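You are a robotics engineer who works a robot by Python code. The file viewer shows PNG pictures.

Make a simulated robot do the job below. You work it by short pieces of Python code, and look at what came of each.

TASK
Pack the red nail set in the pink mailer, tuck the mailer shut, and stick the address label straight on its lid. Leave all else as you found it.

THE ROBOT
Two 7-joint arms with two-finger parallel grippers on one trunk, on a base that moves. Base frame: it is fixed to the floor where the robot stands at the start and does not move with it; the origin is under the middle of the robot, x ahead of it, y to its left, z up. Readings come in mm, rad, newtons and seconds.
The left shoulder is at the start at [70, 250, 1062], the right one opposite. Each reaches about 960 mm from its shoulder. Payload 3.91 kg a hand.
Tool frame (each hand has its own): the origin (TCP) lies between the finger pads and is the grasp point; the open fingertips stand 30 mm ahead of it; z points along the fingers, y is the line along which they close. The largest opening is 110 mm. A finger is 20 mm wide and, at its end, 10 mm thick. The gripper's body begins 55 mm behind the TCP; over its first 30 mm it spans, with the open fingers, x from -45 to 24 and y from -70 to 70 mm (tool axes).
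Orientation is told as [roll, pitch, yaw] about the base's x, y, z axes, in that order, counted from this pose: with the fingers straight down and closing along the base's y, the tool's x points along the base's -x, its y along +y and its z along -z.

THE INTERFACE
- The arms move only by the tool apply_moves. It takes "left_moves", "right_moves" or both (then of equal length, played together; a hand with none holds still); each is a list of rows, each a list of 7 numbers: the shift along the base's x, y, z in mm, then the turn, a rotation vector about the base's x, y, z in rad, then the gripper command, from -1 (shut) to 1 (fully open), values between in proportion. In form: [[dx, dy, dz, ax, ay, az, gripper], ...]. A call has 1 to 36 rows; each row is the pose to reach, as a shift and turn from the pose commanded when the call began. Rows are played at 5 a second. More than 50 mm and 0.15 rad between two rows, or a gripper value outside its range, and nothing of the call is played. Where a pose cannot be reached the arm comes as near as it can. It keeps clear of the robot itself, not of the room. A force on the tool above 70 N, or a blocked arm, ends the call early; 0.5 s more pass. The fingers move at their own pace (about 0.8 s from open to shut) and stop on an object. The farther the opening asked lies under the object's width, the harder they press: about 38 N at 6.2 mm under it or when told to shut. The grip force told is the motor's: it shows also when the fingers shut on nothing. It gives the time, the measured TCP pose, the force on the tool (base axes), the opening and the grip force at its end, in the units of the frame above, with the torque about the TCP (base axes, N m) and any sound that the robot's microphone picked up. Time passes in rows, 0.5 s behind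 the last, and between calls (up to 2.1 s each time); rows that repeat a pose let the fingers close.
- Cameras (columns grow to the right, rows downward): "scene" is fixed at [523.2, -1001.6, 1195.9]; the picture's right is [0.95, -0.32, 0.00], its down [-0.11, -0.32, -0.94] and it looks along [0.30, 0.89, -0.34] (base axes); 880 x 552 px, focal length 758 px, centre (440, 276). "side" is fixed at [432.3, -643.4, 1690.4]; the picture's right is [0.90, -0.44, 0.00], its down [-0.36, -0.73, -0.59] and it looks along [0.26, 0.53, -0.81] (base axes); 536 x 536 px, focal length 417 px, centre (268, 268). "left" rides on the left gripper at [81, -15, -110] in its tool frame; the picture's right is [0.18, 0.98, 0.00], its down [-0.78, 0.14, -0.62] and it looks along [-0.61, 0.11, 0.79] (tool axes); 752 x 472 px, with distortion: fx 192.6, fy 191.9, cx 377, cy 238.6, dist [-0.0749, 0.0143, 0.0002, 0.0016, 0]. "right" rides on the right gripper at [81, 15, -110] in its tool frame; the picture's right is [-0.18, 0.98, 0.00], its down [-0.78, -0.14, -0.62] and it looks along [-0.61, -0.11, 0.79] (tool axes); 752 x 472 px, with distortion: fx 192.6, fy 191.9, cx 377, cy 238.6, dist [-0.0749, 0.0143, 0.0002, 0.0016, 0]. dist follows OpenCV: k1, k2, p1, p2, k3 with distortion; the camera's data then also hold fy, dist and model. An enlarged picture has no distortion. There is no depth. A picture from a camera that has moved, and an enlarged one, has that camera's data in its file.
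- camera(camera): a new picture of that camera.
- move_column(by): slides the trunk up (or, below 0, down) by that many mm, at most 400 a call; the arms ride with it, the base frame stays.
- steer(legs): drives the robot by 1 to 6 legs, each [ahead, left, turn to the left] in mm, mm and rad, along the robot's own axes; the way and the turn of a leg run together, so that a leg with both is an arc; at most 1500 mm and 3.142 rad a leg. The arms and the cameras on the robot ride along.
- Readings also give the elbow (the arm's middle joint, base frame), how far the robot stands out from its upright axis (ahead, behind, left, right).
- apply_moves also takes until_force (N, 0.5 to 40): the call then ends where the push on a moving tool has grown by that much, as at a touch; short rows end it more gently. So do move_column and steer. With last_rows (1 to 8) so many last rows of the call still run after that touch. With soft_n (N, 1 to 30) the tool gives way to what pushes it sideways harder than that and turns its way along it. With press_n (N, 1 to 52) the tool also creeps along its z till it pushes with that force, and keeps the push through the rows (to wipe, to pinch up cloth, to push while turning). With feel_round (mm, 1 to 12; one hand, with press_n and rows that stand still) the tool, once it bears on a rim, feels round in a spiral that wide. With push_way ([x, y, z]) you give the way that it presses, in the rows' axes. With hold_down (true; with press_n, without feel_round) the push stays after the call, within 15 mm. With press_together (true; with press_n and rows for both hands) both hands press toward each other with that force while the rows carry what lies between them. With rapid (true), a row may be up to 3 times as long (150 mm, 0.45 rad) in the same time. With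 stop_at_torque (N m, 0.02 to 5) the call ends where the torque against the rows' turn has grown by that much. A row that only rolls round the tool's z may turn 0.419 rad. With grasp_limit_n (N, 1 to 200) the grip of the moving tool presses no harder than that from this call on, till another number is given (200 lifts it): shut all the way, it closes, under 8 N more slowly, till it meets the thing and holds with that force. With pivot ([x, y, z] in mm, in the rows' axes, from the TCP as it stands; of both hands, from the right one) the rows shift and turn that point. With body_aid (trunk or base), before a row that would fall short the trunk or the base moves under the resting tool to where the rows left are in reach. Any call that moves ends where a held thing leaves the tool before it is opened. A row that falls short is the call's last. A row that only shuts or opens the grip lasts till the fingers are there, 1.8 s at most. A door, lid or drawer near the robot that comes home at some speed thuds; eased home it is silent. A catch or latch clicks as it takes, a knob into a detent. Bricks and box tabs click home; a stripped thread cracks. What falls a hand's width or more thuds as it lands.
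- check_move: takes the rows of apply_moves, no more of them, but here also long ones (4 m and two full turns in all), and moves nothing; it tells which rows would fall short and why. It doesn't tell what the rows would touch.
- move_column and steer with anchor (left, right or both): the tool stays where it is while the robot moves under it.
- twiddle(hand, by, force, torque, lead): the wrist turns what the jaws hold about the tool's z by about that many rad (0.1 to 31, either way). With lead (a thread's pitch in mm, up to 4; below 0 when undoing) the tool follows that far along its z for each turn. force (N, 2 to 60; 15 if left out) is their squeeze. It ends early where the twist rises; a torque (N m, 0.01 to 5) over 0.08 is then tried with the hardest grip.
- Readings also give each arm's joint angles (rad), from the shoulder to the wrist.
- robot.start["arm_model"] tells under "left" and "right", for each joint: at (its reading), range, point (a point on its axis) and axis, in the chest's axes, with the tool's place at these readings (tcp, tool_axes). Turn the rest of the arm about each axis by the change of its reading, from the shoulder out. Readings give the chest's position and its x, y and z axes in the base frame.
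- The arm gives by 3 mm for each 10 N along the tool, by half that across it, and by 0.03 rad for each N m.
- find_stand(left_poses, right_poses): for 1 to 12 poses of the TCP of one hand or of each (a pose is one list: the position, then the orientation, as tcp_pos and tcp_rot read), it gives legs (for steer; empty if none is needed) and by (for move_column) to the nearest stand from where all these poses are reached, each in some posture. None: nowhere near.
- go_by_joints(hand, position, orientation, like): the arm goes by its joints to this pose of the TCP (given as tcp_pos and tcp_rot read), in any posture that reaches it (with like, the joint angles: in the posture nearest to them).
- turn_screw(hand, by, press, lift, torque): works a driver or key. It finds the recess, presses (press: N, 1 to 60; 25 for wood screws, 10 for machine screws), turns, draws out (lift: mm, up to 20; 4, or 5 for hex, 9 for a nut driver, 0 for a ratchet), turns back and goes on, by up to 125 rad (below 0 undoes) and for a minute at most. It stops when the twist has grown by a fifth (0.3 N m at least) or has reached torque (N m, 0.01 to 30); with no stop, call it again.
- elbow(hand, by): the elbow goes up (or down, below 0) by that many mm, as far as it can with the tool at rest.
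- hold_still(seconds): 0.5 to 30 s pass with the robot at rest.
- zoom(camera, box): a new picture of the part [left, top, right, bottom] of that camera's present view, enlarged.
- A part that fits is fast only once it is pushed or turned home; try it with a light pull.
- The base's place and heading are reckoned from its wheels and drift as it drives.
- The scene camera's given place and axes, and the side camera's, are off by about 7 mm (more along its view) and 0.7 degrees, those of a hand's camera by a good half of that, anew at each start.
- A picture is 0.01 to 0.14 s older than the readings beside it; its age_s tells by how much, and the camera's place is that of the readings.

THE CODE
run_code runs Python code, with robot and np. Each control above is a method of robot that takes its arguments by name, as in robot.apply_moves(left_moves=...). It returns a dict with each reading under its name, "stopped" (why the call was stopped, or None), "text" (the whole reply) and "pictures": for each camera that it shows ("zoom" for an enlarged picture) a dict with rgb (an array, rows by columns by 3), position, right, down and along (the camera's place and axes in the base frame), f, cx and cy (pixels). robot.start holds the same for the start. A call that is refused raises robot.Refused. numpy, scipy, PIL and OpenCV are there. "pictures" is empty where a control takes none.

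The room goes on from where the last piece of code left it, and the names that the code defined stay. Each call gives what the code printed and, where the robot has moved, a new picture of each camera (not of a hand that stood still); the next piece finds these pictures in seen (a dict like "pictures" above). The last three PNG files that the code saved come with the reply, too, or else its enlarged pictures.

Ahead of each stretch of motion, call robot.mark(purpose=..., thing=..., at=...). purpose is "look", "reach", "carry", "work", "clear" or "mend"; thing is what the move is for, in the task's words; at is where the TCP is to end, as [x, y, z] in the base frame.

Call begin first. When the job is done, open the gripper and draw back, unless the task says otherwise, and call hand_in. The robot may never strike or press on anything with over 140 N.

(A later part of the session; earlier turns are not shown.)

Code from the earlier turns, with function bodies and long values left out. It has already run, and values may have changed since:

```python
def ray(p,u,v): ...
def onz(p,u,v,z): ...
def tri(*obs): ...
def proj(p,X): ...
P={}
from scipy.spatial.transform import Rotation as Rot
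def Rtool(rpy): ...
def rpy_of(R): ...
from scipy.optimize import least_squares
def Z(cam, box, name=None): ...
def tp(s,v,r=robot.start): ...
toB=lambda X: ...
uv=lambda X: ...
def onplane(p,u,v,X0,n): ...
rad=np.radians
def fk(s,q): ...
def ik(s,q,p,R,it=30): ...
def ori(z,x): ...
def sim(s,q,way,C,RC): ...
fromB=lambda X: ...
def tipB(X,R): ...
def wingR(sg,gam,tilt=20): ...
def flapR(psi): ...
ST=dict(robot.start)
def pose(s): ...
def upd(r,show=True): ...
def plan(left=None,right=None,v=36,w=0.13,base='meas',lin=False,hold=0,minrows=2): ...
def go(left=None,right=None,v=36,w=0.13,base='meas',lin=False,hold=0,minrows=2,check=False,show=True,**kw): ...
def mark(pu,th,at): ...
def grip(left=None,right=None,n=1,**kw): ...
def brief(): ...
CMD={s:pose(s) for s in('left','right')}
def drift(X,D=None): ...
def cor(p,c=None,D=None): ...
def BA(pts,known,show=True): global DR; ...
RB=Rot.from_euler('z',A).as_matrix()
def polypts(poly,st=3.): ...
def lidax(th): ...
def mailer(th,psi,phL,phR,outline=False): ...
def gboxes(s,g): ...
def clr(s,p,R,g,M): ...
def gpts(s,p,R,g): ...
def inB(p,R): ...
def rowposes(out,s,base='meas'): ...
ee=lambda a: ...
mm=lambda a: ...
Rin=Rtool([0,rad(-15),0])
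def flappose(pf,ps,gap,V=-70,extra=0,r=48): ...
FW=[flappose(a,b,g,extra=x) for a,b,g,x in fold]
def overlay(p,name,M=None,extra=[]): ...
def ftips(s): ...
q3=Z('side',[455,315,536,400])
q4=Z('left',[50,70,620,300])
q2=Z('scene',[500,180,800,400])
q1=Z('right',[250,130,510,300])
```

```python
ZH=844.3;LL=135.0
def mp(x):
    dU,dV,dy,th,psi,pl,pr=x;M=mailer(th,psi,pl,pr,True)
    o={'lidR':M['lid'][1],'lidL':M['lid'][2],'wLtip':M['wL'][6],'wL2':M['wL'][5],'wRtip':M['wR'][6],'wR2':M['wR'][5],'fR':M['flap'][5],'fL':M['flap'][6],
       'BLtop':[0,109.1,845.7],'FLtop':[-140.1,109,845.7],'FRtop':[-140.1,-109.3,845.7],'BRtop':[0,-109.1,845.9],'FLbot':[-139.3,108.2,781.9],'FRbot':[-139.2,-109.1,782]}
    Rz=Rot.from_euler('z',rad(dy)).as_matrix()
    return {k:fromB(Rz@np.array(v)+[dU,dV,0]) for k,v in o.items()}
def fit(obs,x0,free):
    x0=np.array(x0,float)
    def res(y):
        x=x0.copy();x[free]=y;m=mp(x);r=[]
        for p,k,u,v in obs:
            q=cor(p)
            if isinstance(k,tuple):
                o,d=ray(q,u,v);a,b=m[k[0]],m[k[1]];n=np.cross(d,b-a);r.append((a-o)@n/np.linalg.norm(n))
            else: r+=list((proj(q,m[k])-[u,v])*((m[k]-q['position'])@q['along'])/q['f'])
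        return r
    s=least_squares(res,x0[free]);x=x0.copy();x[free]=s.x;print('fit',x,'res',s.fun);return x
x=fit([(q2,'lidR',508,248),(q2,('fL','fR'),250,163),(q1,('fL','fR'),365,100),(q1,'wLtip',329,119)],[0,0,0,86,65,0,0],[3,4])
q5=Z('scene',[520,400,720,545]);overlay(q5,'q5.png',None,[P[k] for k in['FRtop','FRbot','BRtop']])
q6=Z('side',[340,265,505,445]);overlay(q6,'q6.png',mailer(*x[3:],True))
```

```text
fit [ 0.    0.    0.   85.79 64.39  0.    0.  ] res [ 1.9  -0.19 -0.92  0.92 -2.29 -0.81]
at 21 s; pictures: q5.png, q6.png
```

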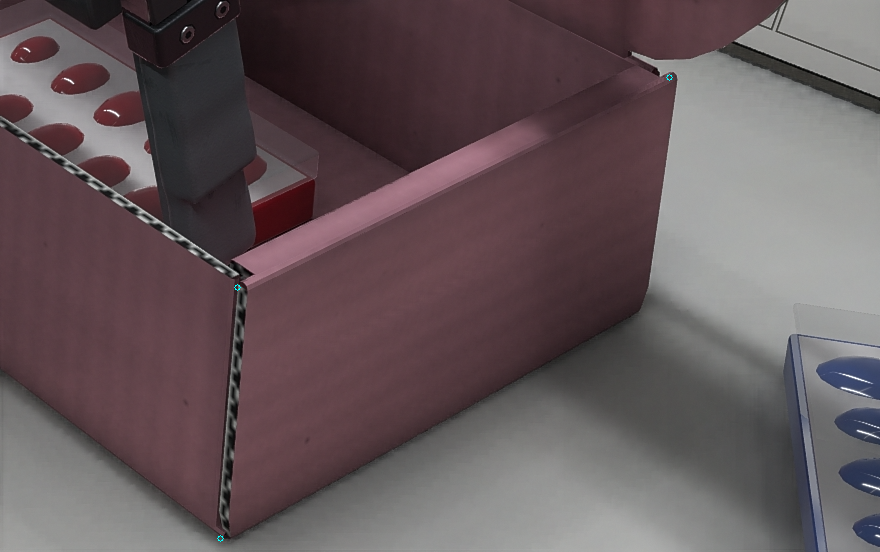

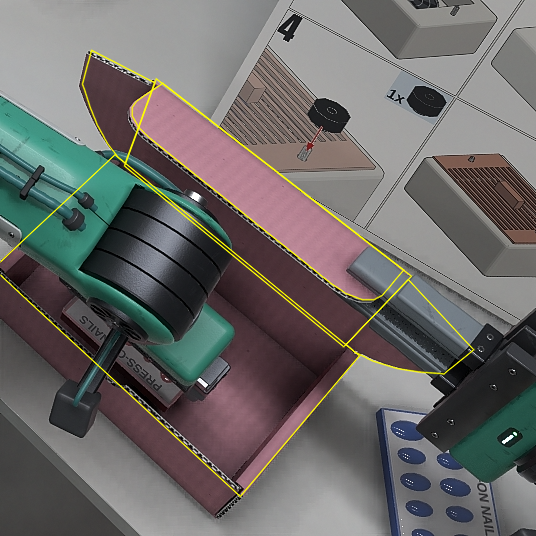

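```python
Cc=np.array([-10,-70,979.])
def fp2(ab,gap,r=22,ps=84):
    E=Cc+r*ee(ab)+1.5*mm(ab)
    return (*tipB(E+10*ee(ps)-gap/2*mm(ps),ori([0,1,0],ee(ps))),gap)
W=[fp2(86,16),fp2(105,23),fp2(122,30),fp2(140,36)]
for w in W: print(toB(w[0]))
pl0,Rl0=pose('left')
mark('work','pink mailer front flap',W[-1][0])
go([(pl0+[0,0,-1.8],Rl0)]*4,W,v=6,hold=1,show=False);brief()
print(toB(pose('right')[0]),uv(ST['right_elbow']))
q2=Z('scene',[560,210,760,360],'q2.png')
q1=Z('right',[250,130,510,300],'q1.png')
q6=Z('side',[340,265,505,445],'q6.png')
```

```text
[ -42.62 -100.    975.12]
[ -42.79 -100.    964.36]
[ -40.97 -100.    954.74]
[ -37.12 -100.    946.26]
rows 10
left err [-0.2  0.4  1.8] [ 0.03 -0.11 -0.  ] stopped None
right err [-1.08 -0.39  3.84] [ 0.54 -0.36  0.15] stopped None
left tcp [790.5, -427.6, 820.4] rot [0.002, -0.266, 0.296] F [0.8, -0.1, 3.5] M [0.05, 0.04, -0.02] w 99.1 gf 13.9 
   q [1.459, -0.026, -1.583, 1.368, 1.199, -1.496, 1.417] elbow [557.4, -120.9, 1020.5]
right tcp [868.0, -519.6, 950.1] rot [1.578, 0.096, 0.297] F [-1.1, 0.1, 9.8] M [0.15, -0.11, 0.05] w 36.3 gf 5.0 
   q [0.913, 0.852, -0.799, 1.375, -0.499, 1.255, -2.902] elbow [610.5, -899.1, 908.2]
[ -38.27 -100.06  950.1 ] [  324.18 -1037.3    908.2 ]
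at 23 s; pictures: scene, right, side, q2.png, q1.png, q6.png
```

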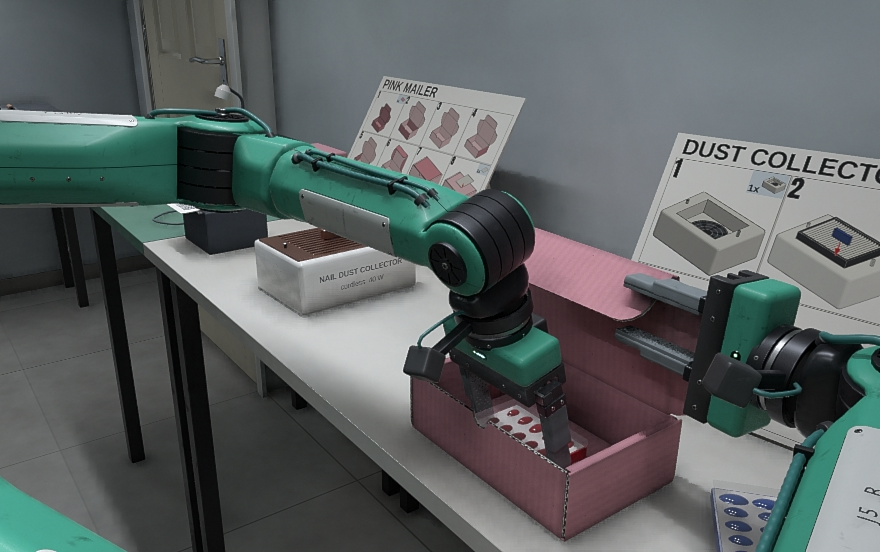

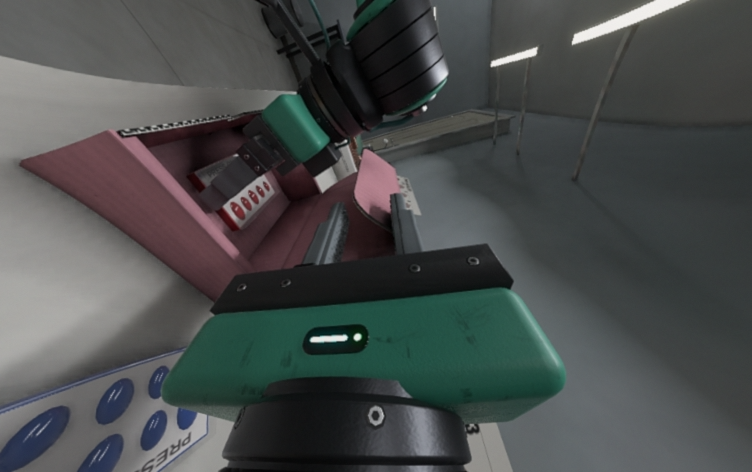

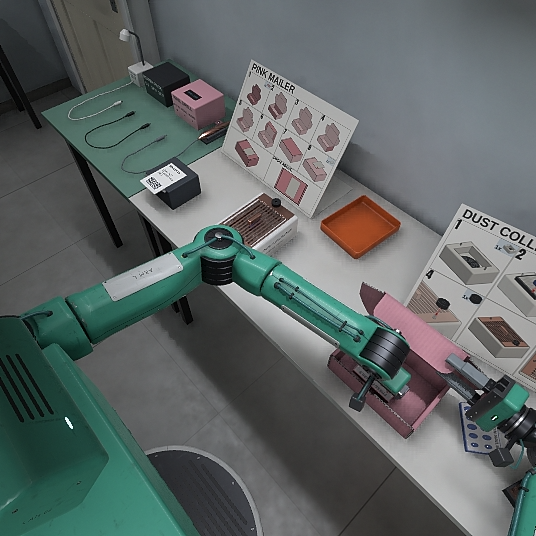

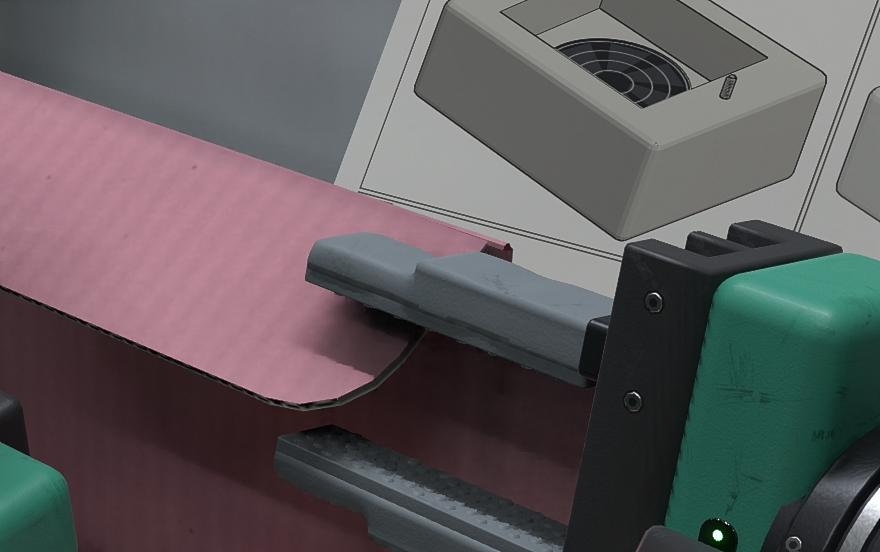

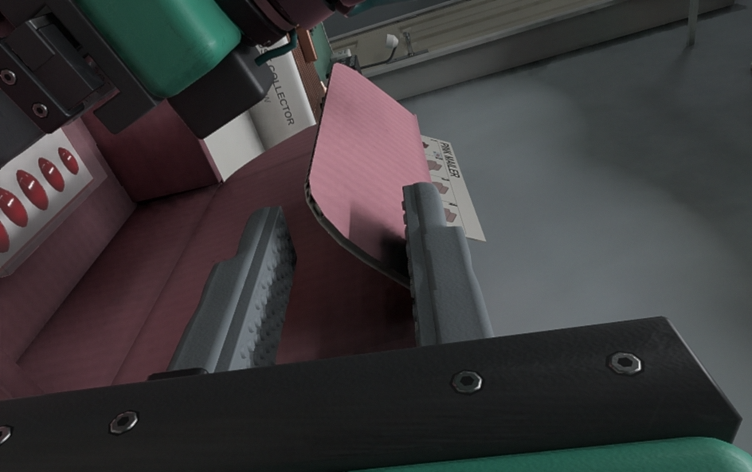

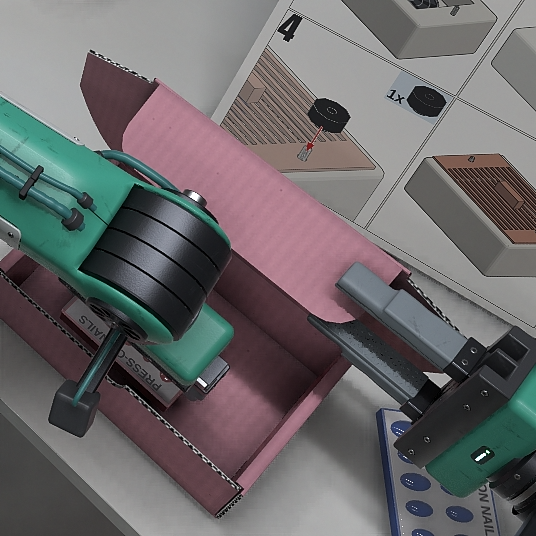

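```python
x=fit([(q2,'lidR',510,248),(q2,('fL','fR'),100,330),(q1,('fL','fR'),318,130),(q6,'lidR',411,272),(q6,'lidL',157,79),(q6,'wLtip',91,51),(q6,('fL','fR'),270,283),(q6,'FRtop',242,497)],[0,0,0,86,120,0,0],[0,1,3,4])
for i in range(2):
    upd(robot.hold_still(seconds=0.6),False);print(ST['time_s'],ST['right_contact_force'],ST['right_moment'],ST['right_gripper_force'],toB(pose('right')[0]),ST['left_contact_force'])
```

```text
fit [  0.34  -0.02   0.    85.77 120.46   0.     0.  ] res [ 0.51  0.96 -0.99  0.99  0.17  2.27 -0.6  -0.6   0.33 -1.02 -0.8  -0.94 -0.54]
23.6 [-0.9, -0.8, 9.7] [0.18, -0.07, 0.02] 4.6 [ -38.27 -100.06  949.9 ] [0.4, 0.8, 3.5]
24.2 [-1.4, 0.2, 9.6] [0.19, -0.08, 0.04] 4.5 [ -38.27 -100.06  949.8 ] [1.3, -0.2, 3.5]
at 24 s; pictures: scene, side
```

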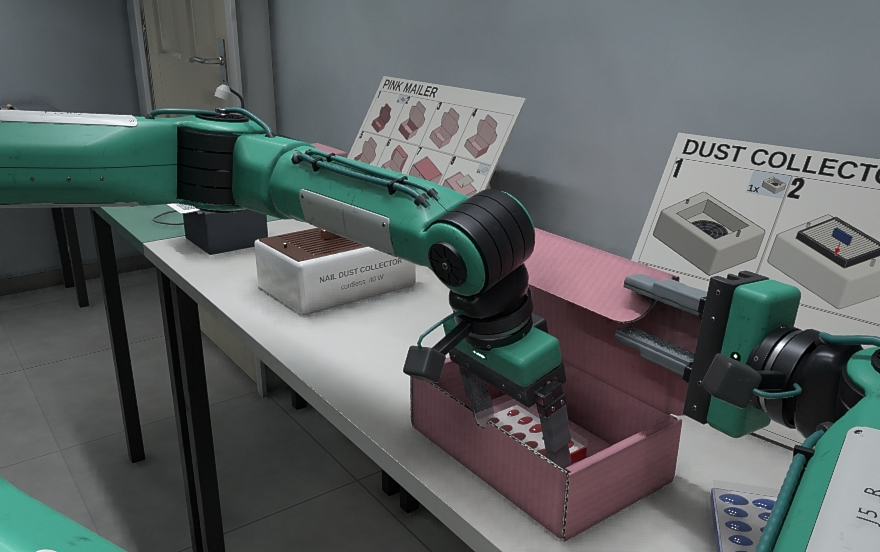

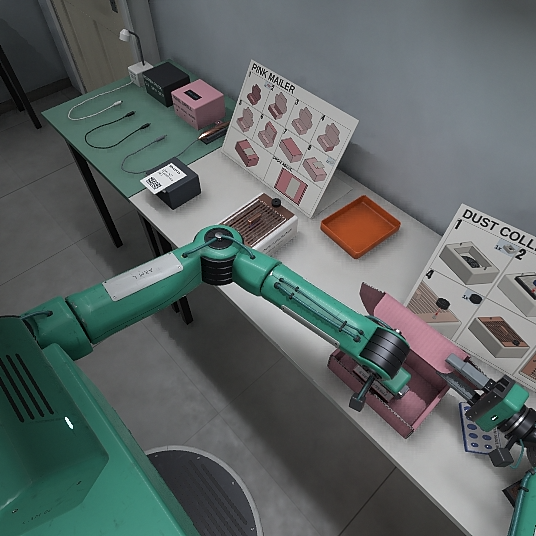

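```python
mark('clear','pink mailer front flap',pose('right')[0]+[0,0,2])
go(right=[(CMD['right'][0]+[0,0,5],CMD['right'][1],50)],base='cmd',show=False);brief()
print(toB(pose('right')[0]))
q2=Z('scene',[560,210,760,360],'q2.png')
q1=Z('right',[250,130,510,300],'q1.png')
q6=Z('side',[340,265,505,445],'q6.png')
```

```text
rows 2
right err [-0.28 -0.29  0.24] [ 0.32 -0.43  0.  ] stopped None
left tcp [790.5, -427.7, 820.4] rot [0.002, -0.266, 0.296] F [-0.9, 0.6, 4.1] M [-0.03, 0.02, 0.01] w 99.1 gf 13.9 
   q [1.461, -0.026, -1.583, 1.37, 1.199, -1.496, 1.419] elbow [557.4, -120.9, 1020.5]
right tcp [868.8, -519.5, 951.5] rot [1.574, 0.096, 0.294] F [-1.2, -1.4, 3.4] M [0.07, -0.02, 0.05] w 50.6 gf 1.9 
   q [0.916, 0.855, -0.798, 1.381, -0.503, 1.251, -2.896] elbow [610.1, -900.4, 908.2]
[ -37.47 -100.2   951.5 ]
at 25 s; pictures: scene, right, side, q2.png, q1.png, q6.png
```

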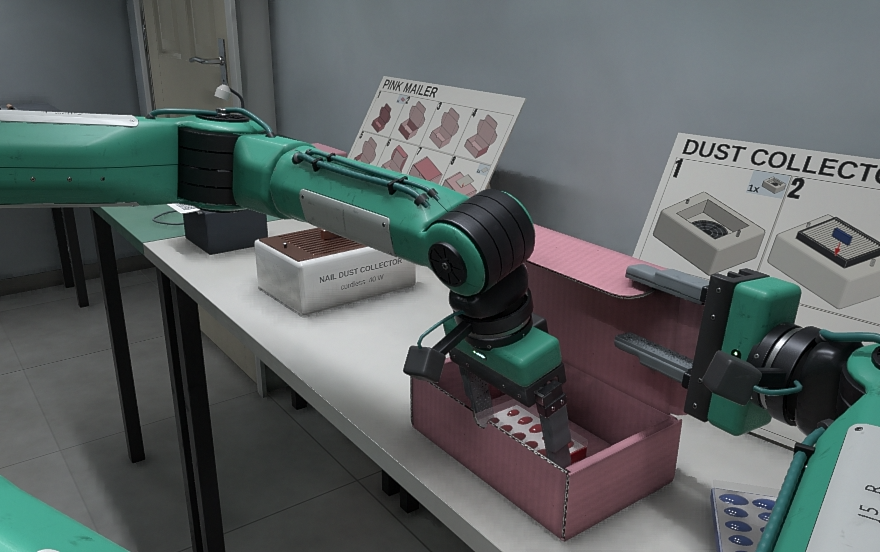

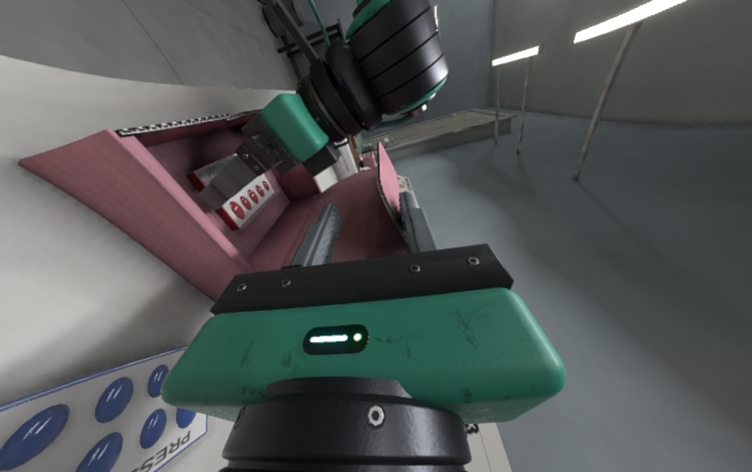

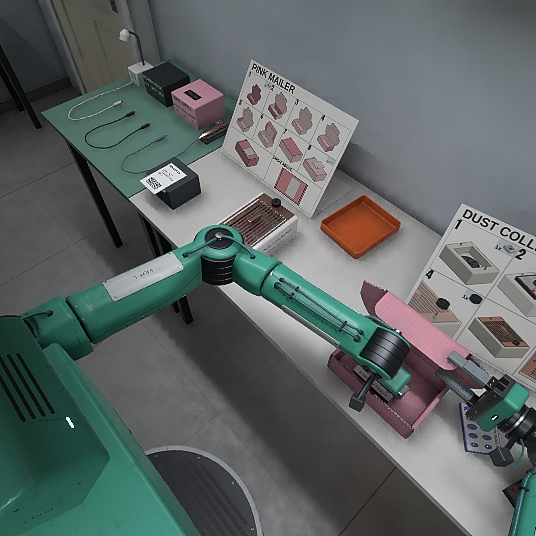

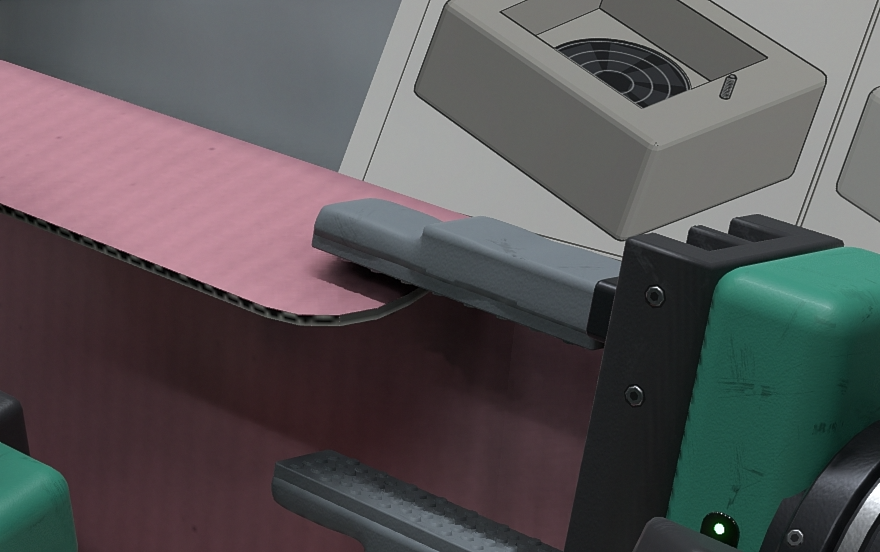

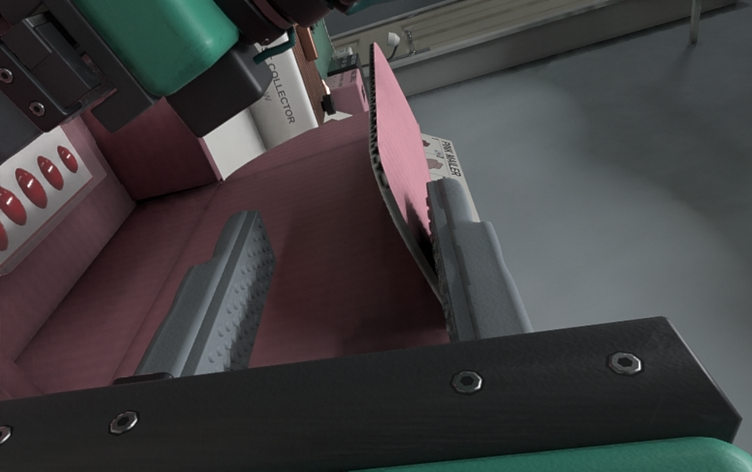

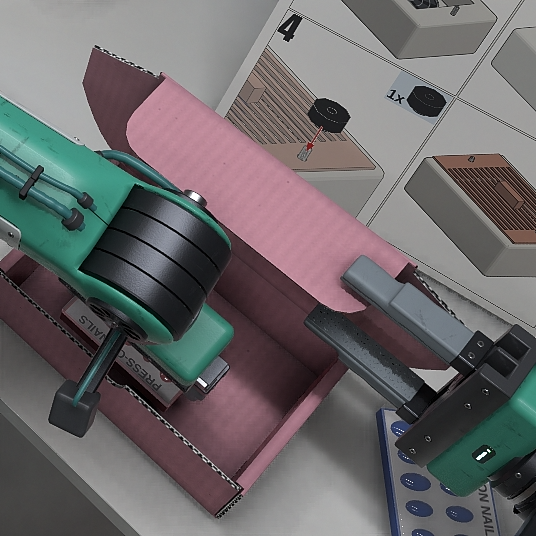

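```python
x=fit([(q2,('fL','fR'),100,248),(q1,('fL','fR'),373,110),(q6,'lidR',417,267),(q6,'lidL',163,73),(q6,'wLtip',95,46),(q6,('fL','fR'),270,266),(q6,'FRtop',242,497)],[0,0,0,86,120,0,0],[0,1,3,4])
```

```text
fit [ 0.41 -0.19  0.   88.3  99.92  0.    0.  ] res [-0.78  1.04  0.    1.54 -0.75  0.02  0.83 -0.24 -0.95 -0.75 -0.45]
at 25 s; pictures: none, as the robot has not moved
```

```python
def fp3(U,z,gap=50,ps=84): return (*tipB(np.array([U,-70,z])+10*ee(ps)-gap/2*mm(ps),ori([0,1,0],ee(ps))),gap)
W=[fp3(-28,966),fp3(-24.5,958),fp3(-22,950),fp3(-21.5,944)]
for w in W: print(toB(w[0]))
mark('work','pink mailer front flap',W[-1][0])
r=go(right=W,v=5,base='cmd',until_force=22,show=False);brief()
print(toB(pose('right')[0]),uv(ST['right_elbow']),[l for l in r['text'].split('\n') if 'sound' in l or 'heard' in l])
q2=Z('scene',[560,210,760,360],'q2.png')
q1=Z('right',[250,130,510,300],'q1.png')
q6=Z('side',[340,265,505,445],'q6.png')
```

```text
[ -40.56 -100.    942.18]
[ -37.06 -100.    934.18]
[ -34.56 -100.    926.18]
[ -34.06 -100.    920.18]
rows 8
right err [-1.61 -0.28 -0.48] [ 0.45 -0.45  0.22] stopped None
left tcp [790.6, -427.7, 820.4] rot [0.002, -0.266, 0.296] F [0.0, 0.4, 4.4] M [0.03, 0.03, -0.05] w 99.1 gf 13.8 
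   q [1.459, -0.026, -1.583, 1.37, 1.199, -1.496, 1.419] elbow [557.4, -120.9, 1020.5]
right tcp [870.4, -518.6, 919.7] rot [1.576, 0.095, 0.298] F [-1.3, 0.2, 4.4] M [0.07, -0.03, 0.06] w 50.6 gf 1.6 
   q [0.855, 0.813, -0.749, 1.337, -0.55, 1.286, -2.929] elbow [606.6, -889.8, 886.3]
[-35.68 -99.8  919.7 ] [  323.13 -1027.27   886.3 ] []
at 27 s; pictures: scene, right, side, q2.png, q1.png, q6.png
```

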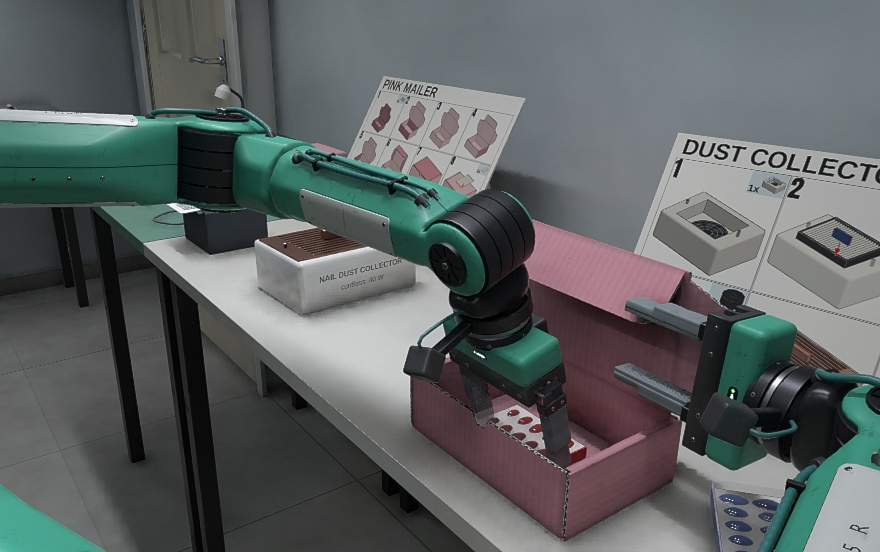

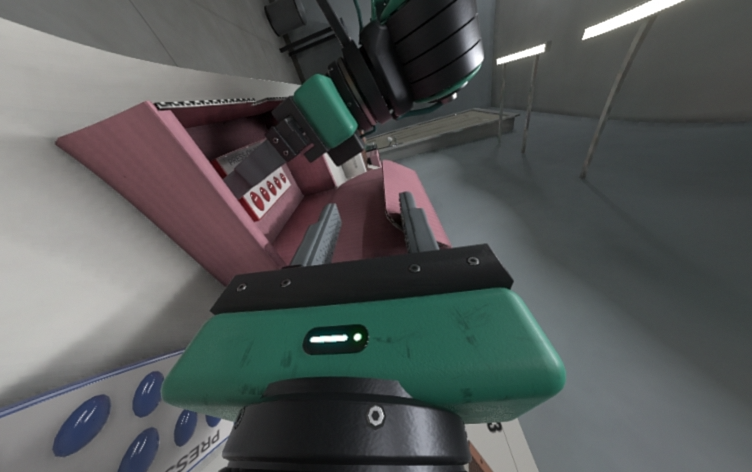

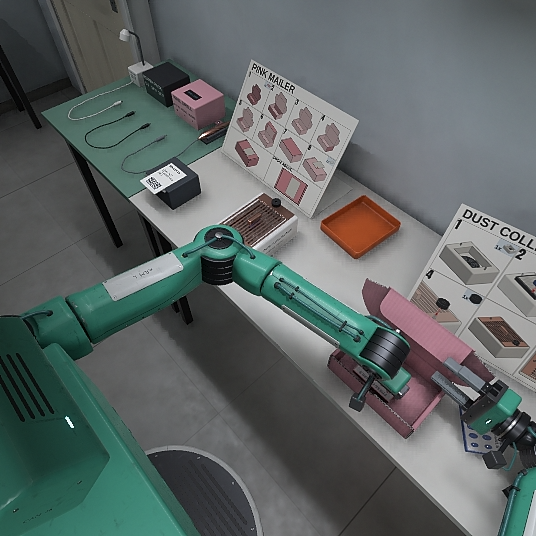

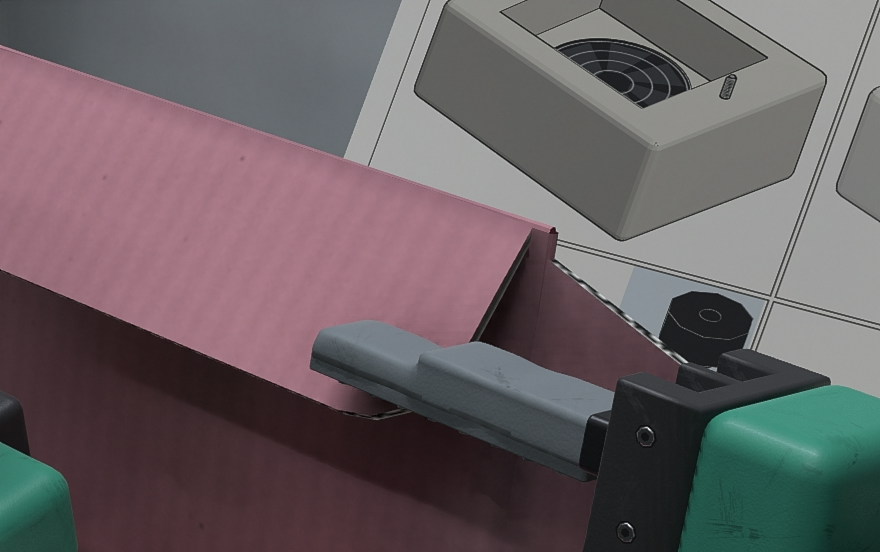

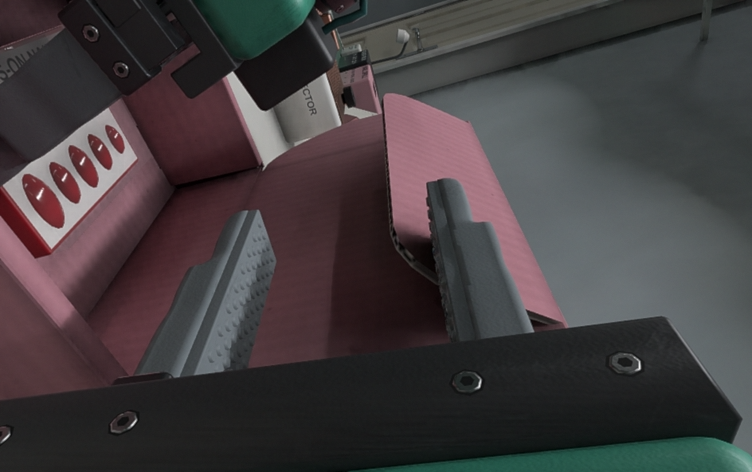

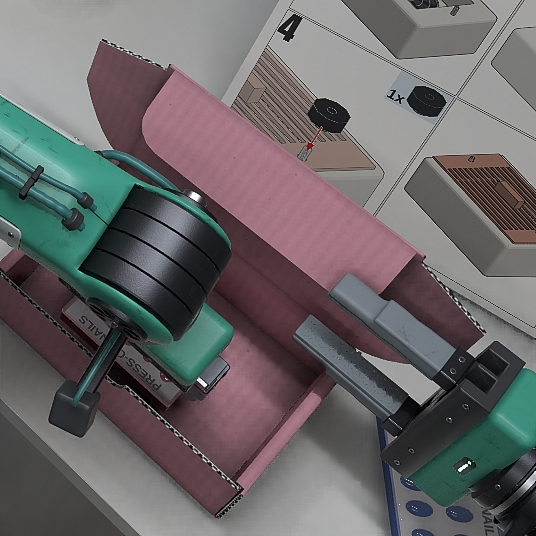

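```python
x=fit([(q2,'lidR',555,231),(q2,('fL','fR'),100,312),(q1,('fL','fR'),387,170),(q6,'lidR',425,256),(q6,'lidL',171,65),(q6,'wLtip',102,40),(q6,'wRtip',485,333),(q6,('fL','fR'),270,253),(q6,'FRtop',242,497)],[0,0,0,86,120,0,0],[0,1,3,4])
```

```text
fit [  0.58   0.27   0.    92.43 138.84   0.     0.  ] res [ 0.13  1.38 -0.44 -0.48 -0.07  1.84 -0.51 -0.33  0.64 -0.71 -0.37  1.09 -1.48 -1.03 -0.93]
at 27 s; pictures: none, as the robot has not moved
```

```python
W=[fp3(-34,958),fp3(-42,976)]
mark('clear','pink mailer front flap',W[-1][0])
r=go(right=W,v=10,base='cmd',show=False);brief()
q2=Z('scene',[560,210,760,360],'q2.png')
q1=Z('right',[250,130,510,300],'q1.png')
q6=Z('side',[340,265,505,445],'q6.png')
```

```text
rows 6
right err [-1.49 -0.94 -0.58] [ 0.06 -0.15  0.19] stopped None
left tcp [790.6, -427.7, 820.4] rot [0.002, -0.266, 0.296] F [-1.2, 0.7, 4.7] M [0.05, -0.01, 0.01] w 99.1 gf 13.7 
   q [1.459, -0.026, -1.583, 1.37, 1.197, -1.496, 1.419] elbow [557.4, -120.9, 1020.5]
right tcp [850.9, -525.2, 951.6] rot [1.571, 0.102, 0.297] F [-0.8, 0.0, 0.7] M [0.01, 0.0, 0.0] w 50.3 gf 0.2 
   q [0.846, 0.869, -0.723, 1.449, -0.538, 1.239, -2.859] elbow [595.8, -908.4, 897.7]
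at 29 s; pictures: scene, right, side, q2.png, q1.png, q6.png
```

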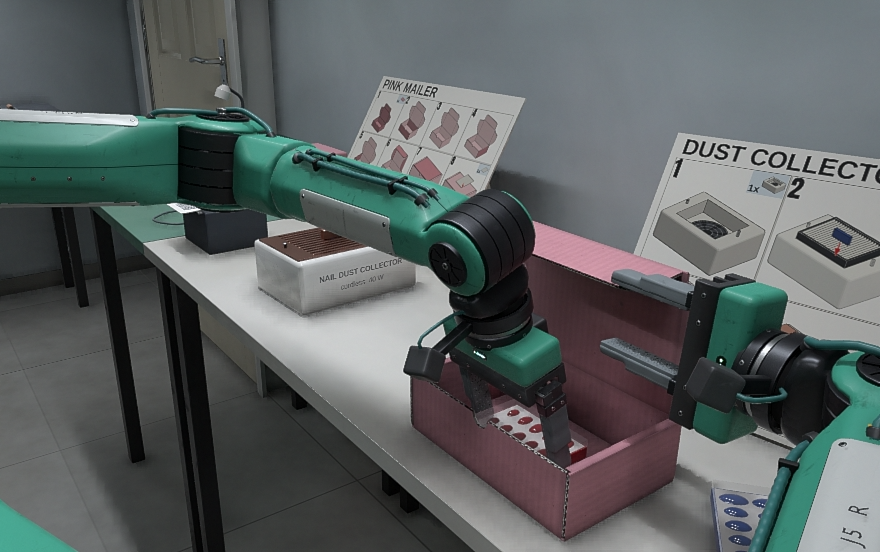

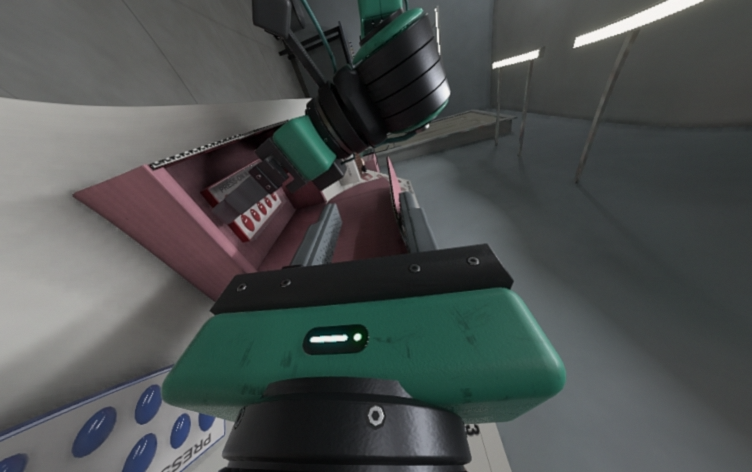

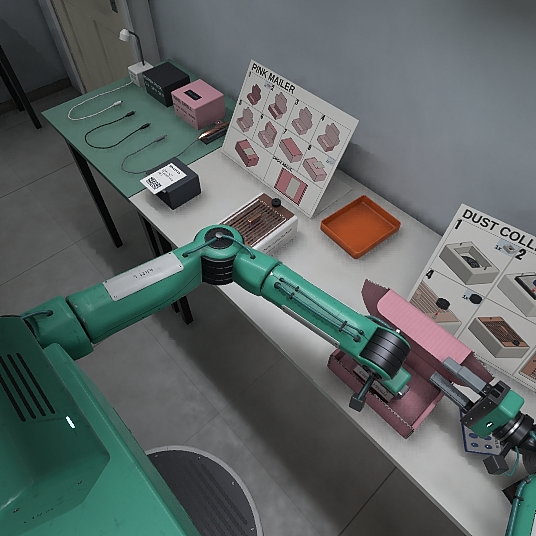

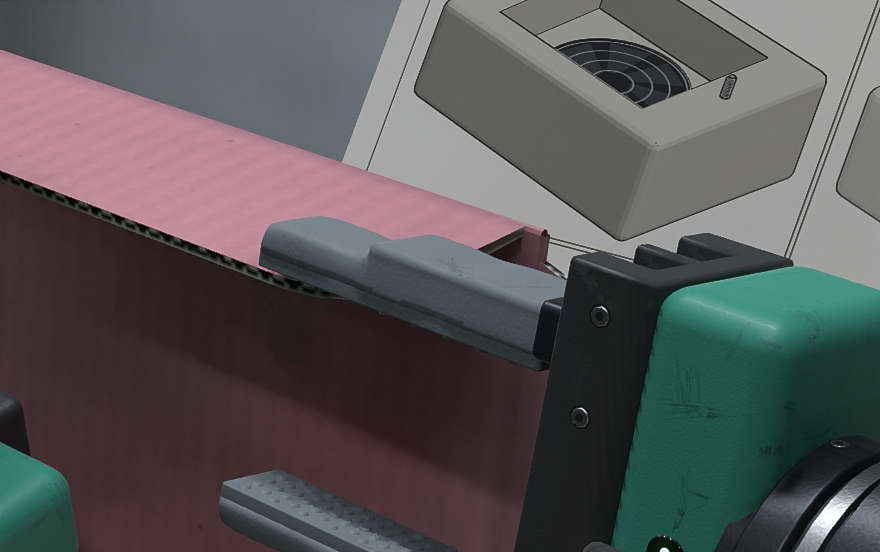

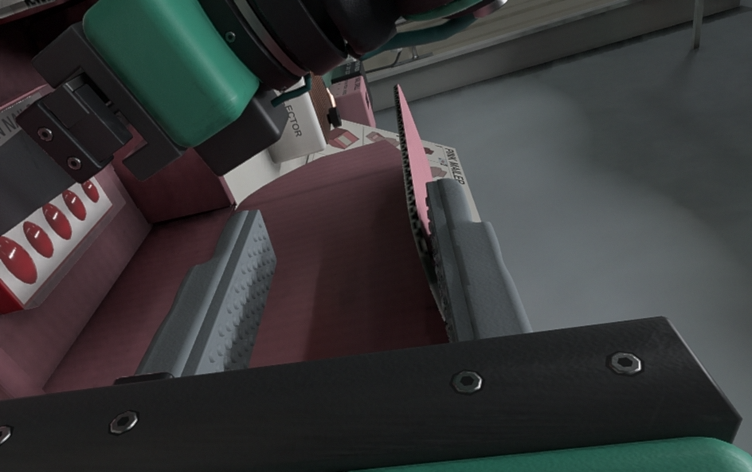

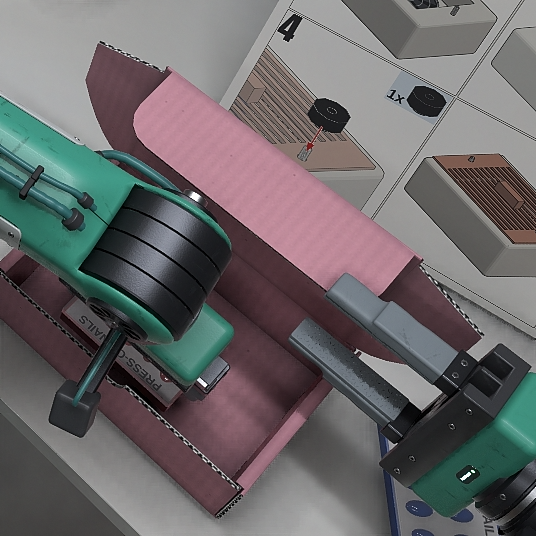

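```python
x=fit([(q2,'lidR',547,234),(q2,('fL','fR'),100,214),(q1,('fL','fR'),405,170),(q6,'lidR',423,259),(q6,'lidL',169,67),(q6,'wLtip',100,41),(q6,'wRtip',483,335),(q6,('fL','fR'),270,249),(q6,'FRtop',242,497)],[0,0,0,86,120,0,0],[0,1,3,4])
upd(robot.hold_still(seconds=1.0),False);print(ST['time_s'],ST['right_contact_force'],ST['right_moment'],ST['right_gripper_force'],toB(pose('right')[0]),ST['left_contact_force'])
```

```text
fit [ 0.55  0.35  0.   91.5  99.    0.    0.  ] res [ 0.49  1.04 -0.05  0.38 -0.07  1.29 -0.56 -0.54  0.86 -0.49 -0.14  0.98 -0.8  -1.12 -0.97]
29.8 [0.1, -0.4, 1.7] [0.07, -0.01, 0.02] 0.7 [ -56.26 -100.47  951.5 ] [-0.4, 0.5, 4.6]
at 30 s; pictures: scene, side
```

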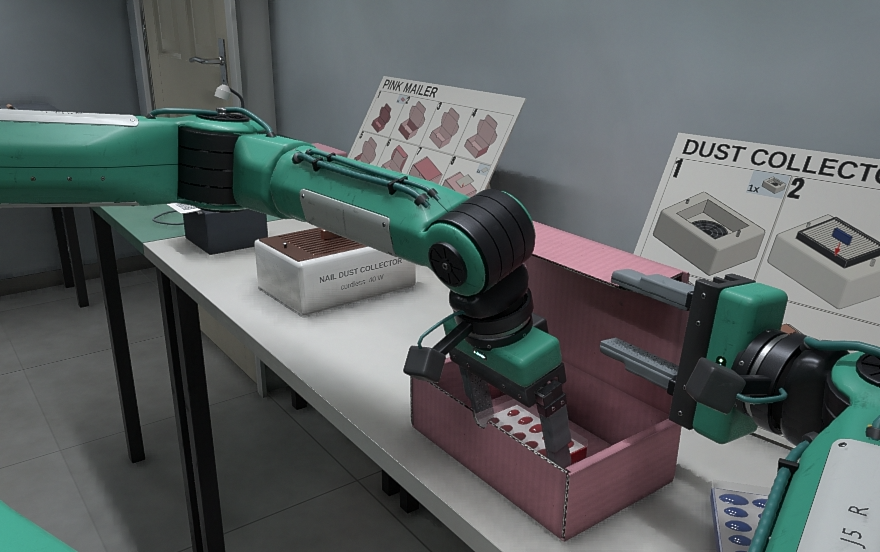

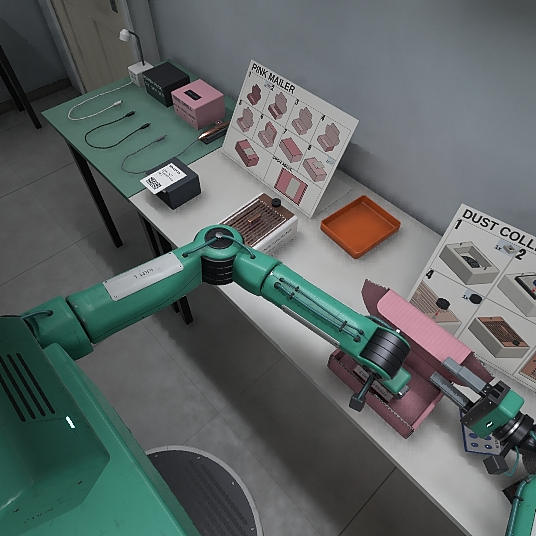

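```python
w1=fp3(-39,998);w2=fp3(-40,1016);w2=(w2[0]+RB@[0,-10,0],w2[1],50);w3=(w2[0]+RB@[-25,-35,0],w2[1],50)
mark('clear','pink mailer front flap',w3[0])
r=go(right=[w1,w2,w3],v=16,base='cmd',show=False);brief()
q2=Z('scene',[560,180,760,330],'q2.png')
q1=Z('right',[250,130,510,300],'q1.png')
q6=Z('side',[340,265,505,445],'q6.png')
```

```text
rows 7
right err [ 0.2  -1.21 -2.78] [-0.05 -0.18  0.21] stopped None
left tcp [790.7, -427.8, 820.4] rot [0.002, -0.266, 0.296] F [-0.6, -0.1, 5.6] M [0.03, -0.03, 0.03] w 99.1 gf 14.1 
   q [1.459, -0.024, -1.583, 1.37, 1.199, -1.496, 1.419] elbow [557.4, -120.9, 1020.5]
right tcp [843.6, -575.2, 989.4] rot [1.569, 0.102, 0.297] F [0.2, 0.5, -0.1] M [0.01, 0.0, 0.01] w 50.2 gf 0.2 
   q [0.853, 0.979, -0.682, 1.494, -0.469, 1.285, -2.82] elbow [582.0, -942.0, 924.2]
at 32 s; pictures: scene, right, side, q2.png, q1.png, q6.png
```

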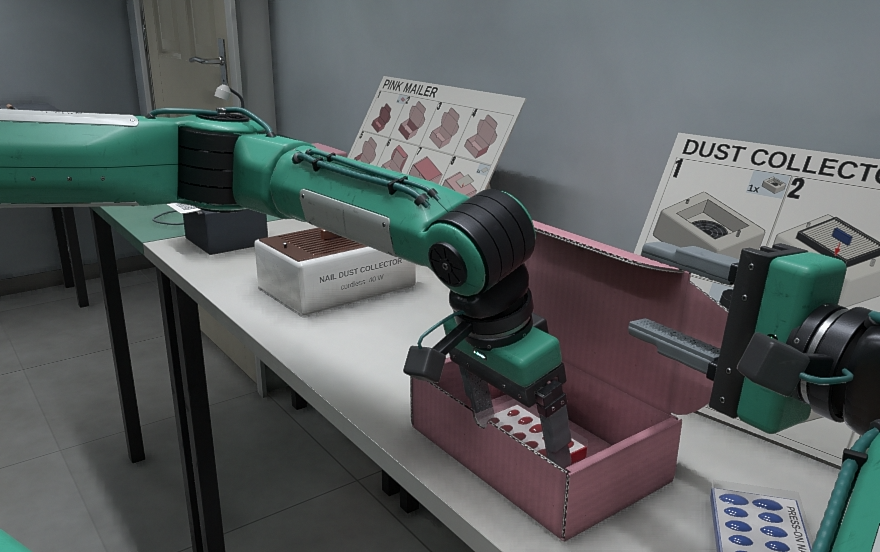

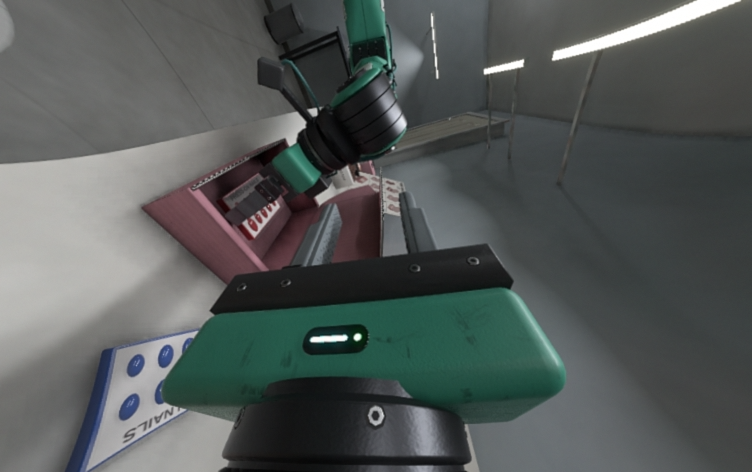

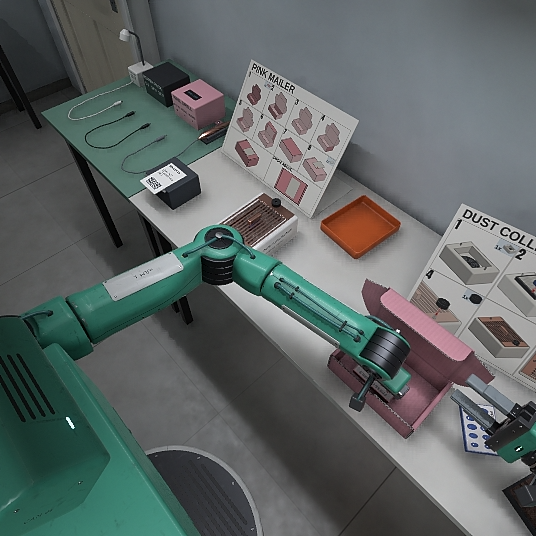

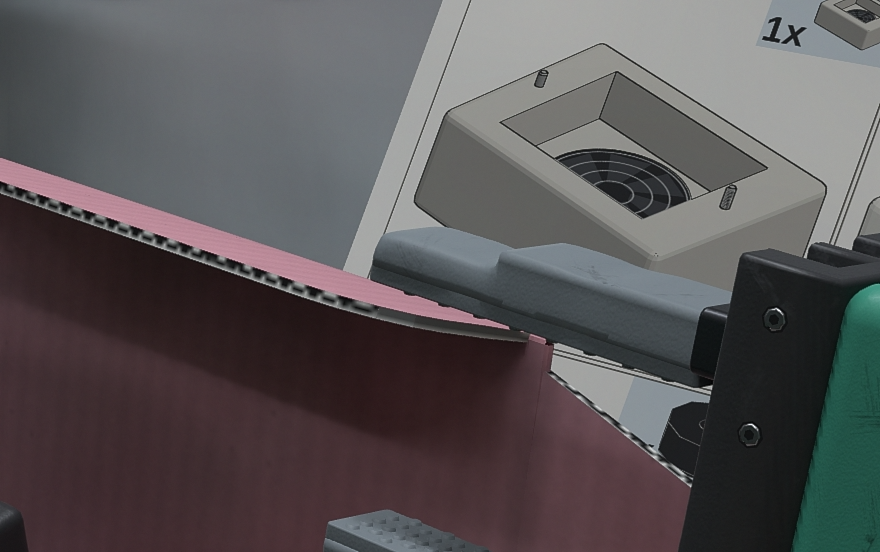

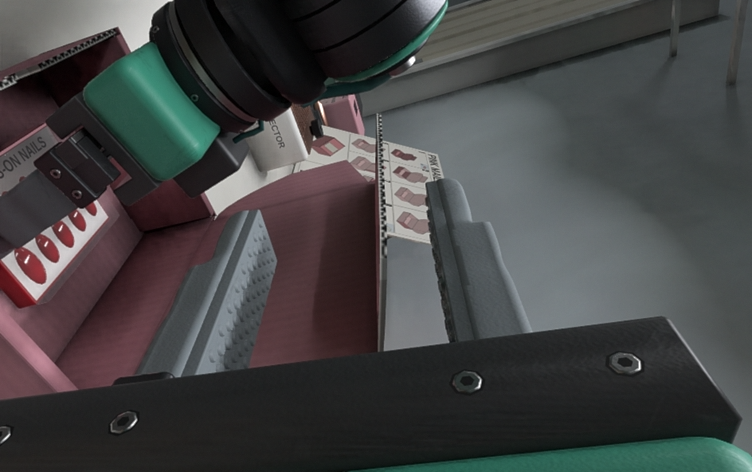

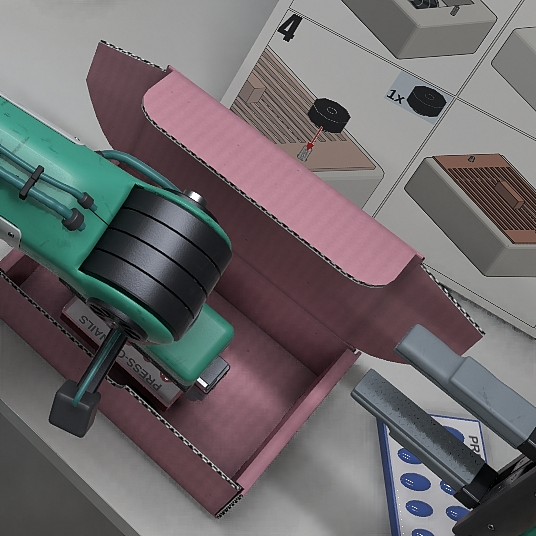

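```python
x=fit([(q2,'lidR',551,344),(q2,('fL','fR'),100,221),(q1,('fL','fR'),381,170),(q6,'lidR',424,258),(q6,'lidL',170,66),(q6,'wLtip',101,40),(q6,'wRtip',484,334),(q6,('fL','fR'),270,219),(q6,'FRtop',242,497),(q6,'BRtop',361,351)],[0,0,0,86,80,0,0],[0,1,2,3,4])
```

```text
fit [ 1.22  0.55  0.42 91.62 74.96  0.    0.  ] res [ 0.45  0.75 -0.24  1.57  0.01  0.73 -1.27 -0.11 -0.15  0.22  0.09  0.14 -1.74  0.44 -1.37 -0.5   1.3 ]
at 32 s; pictures: none, as the robot has not moved
```

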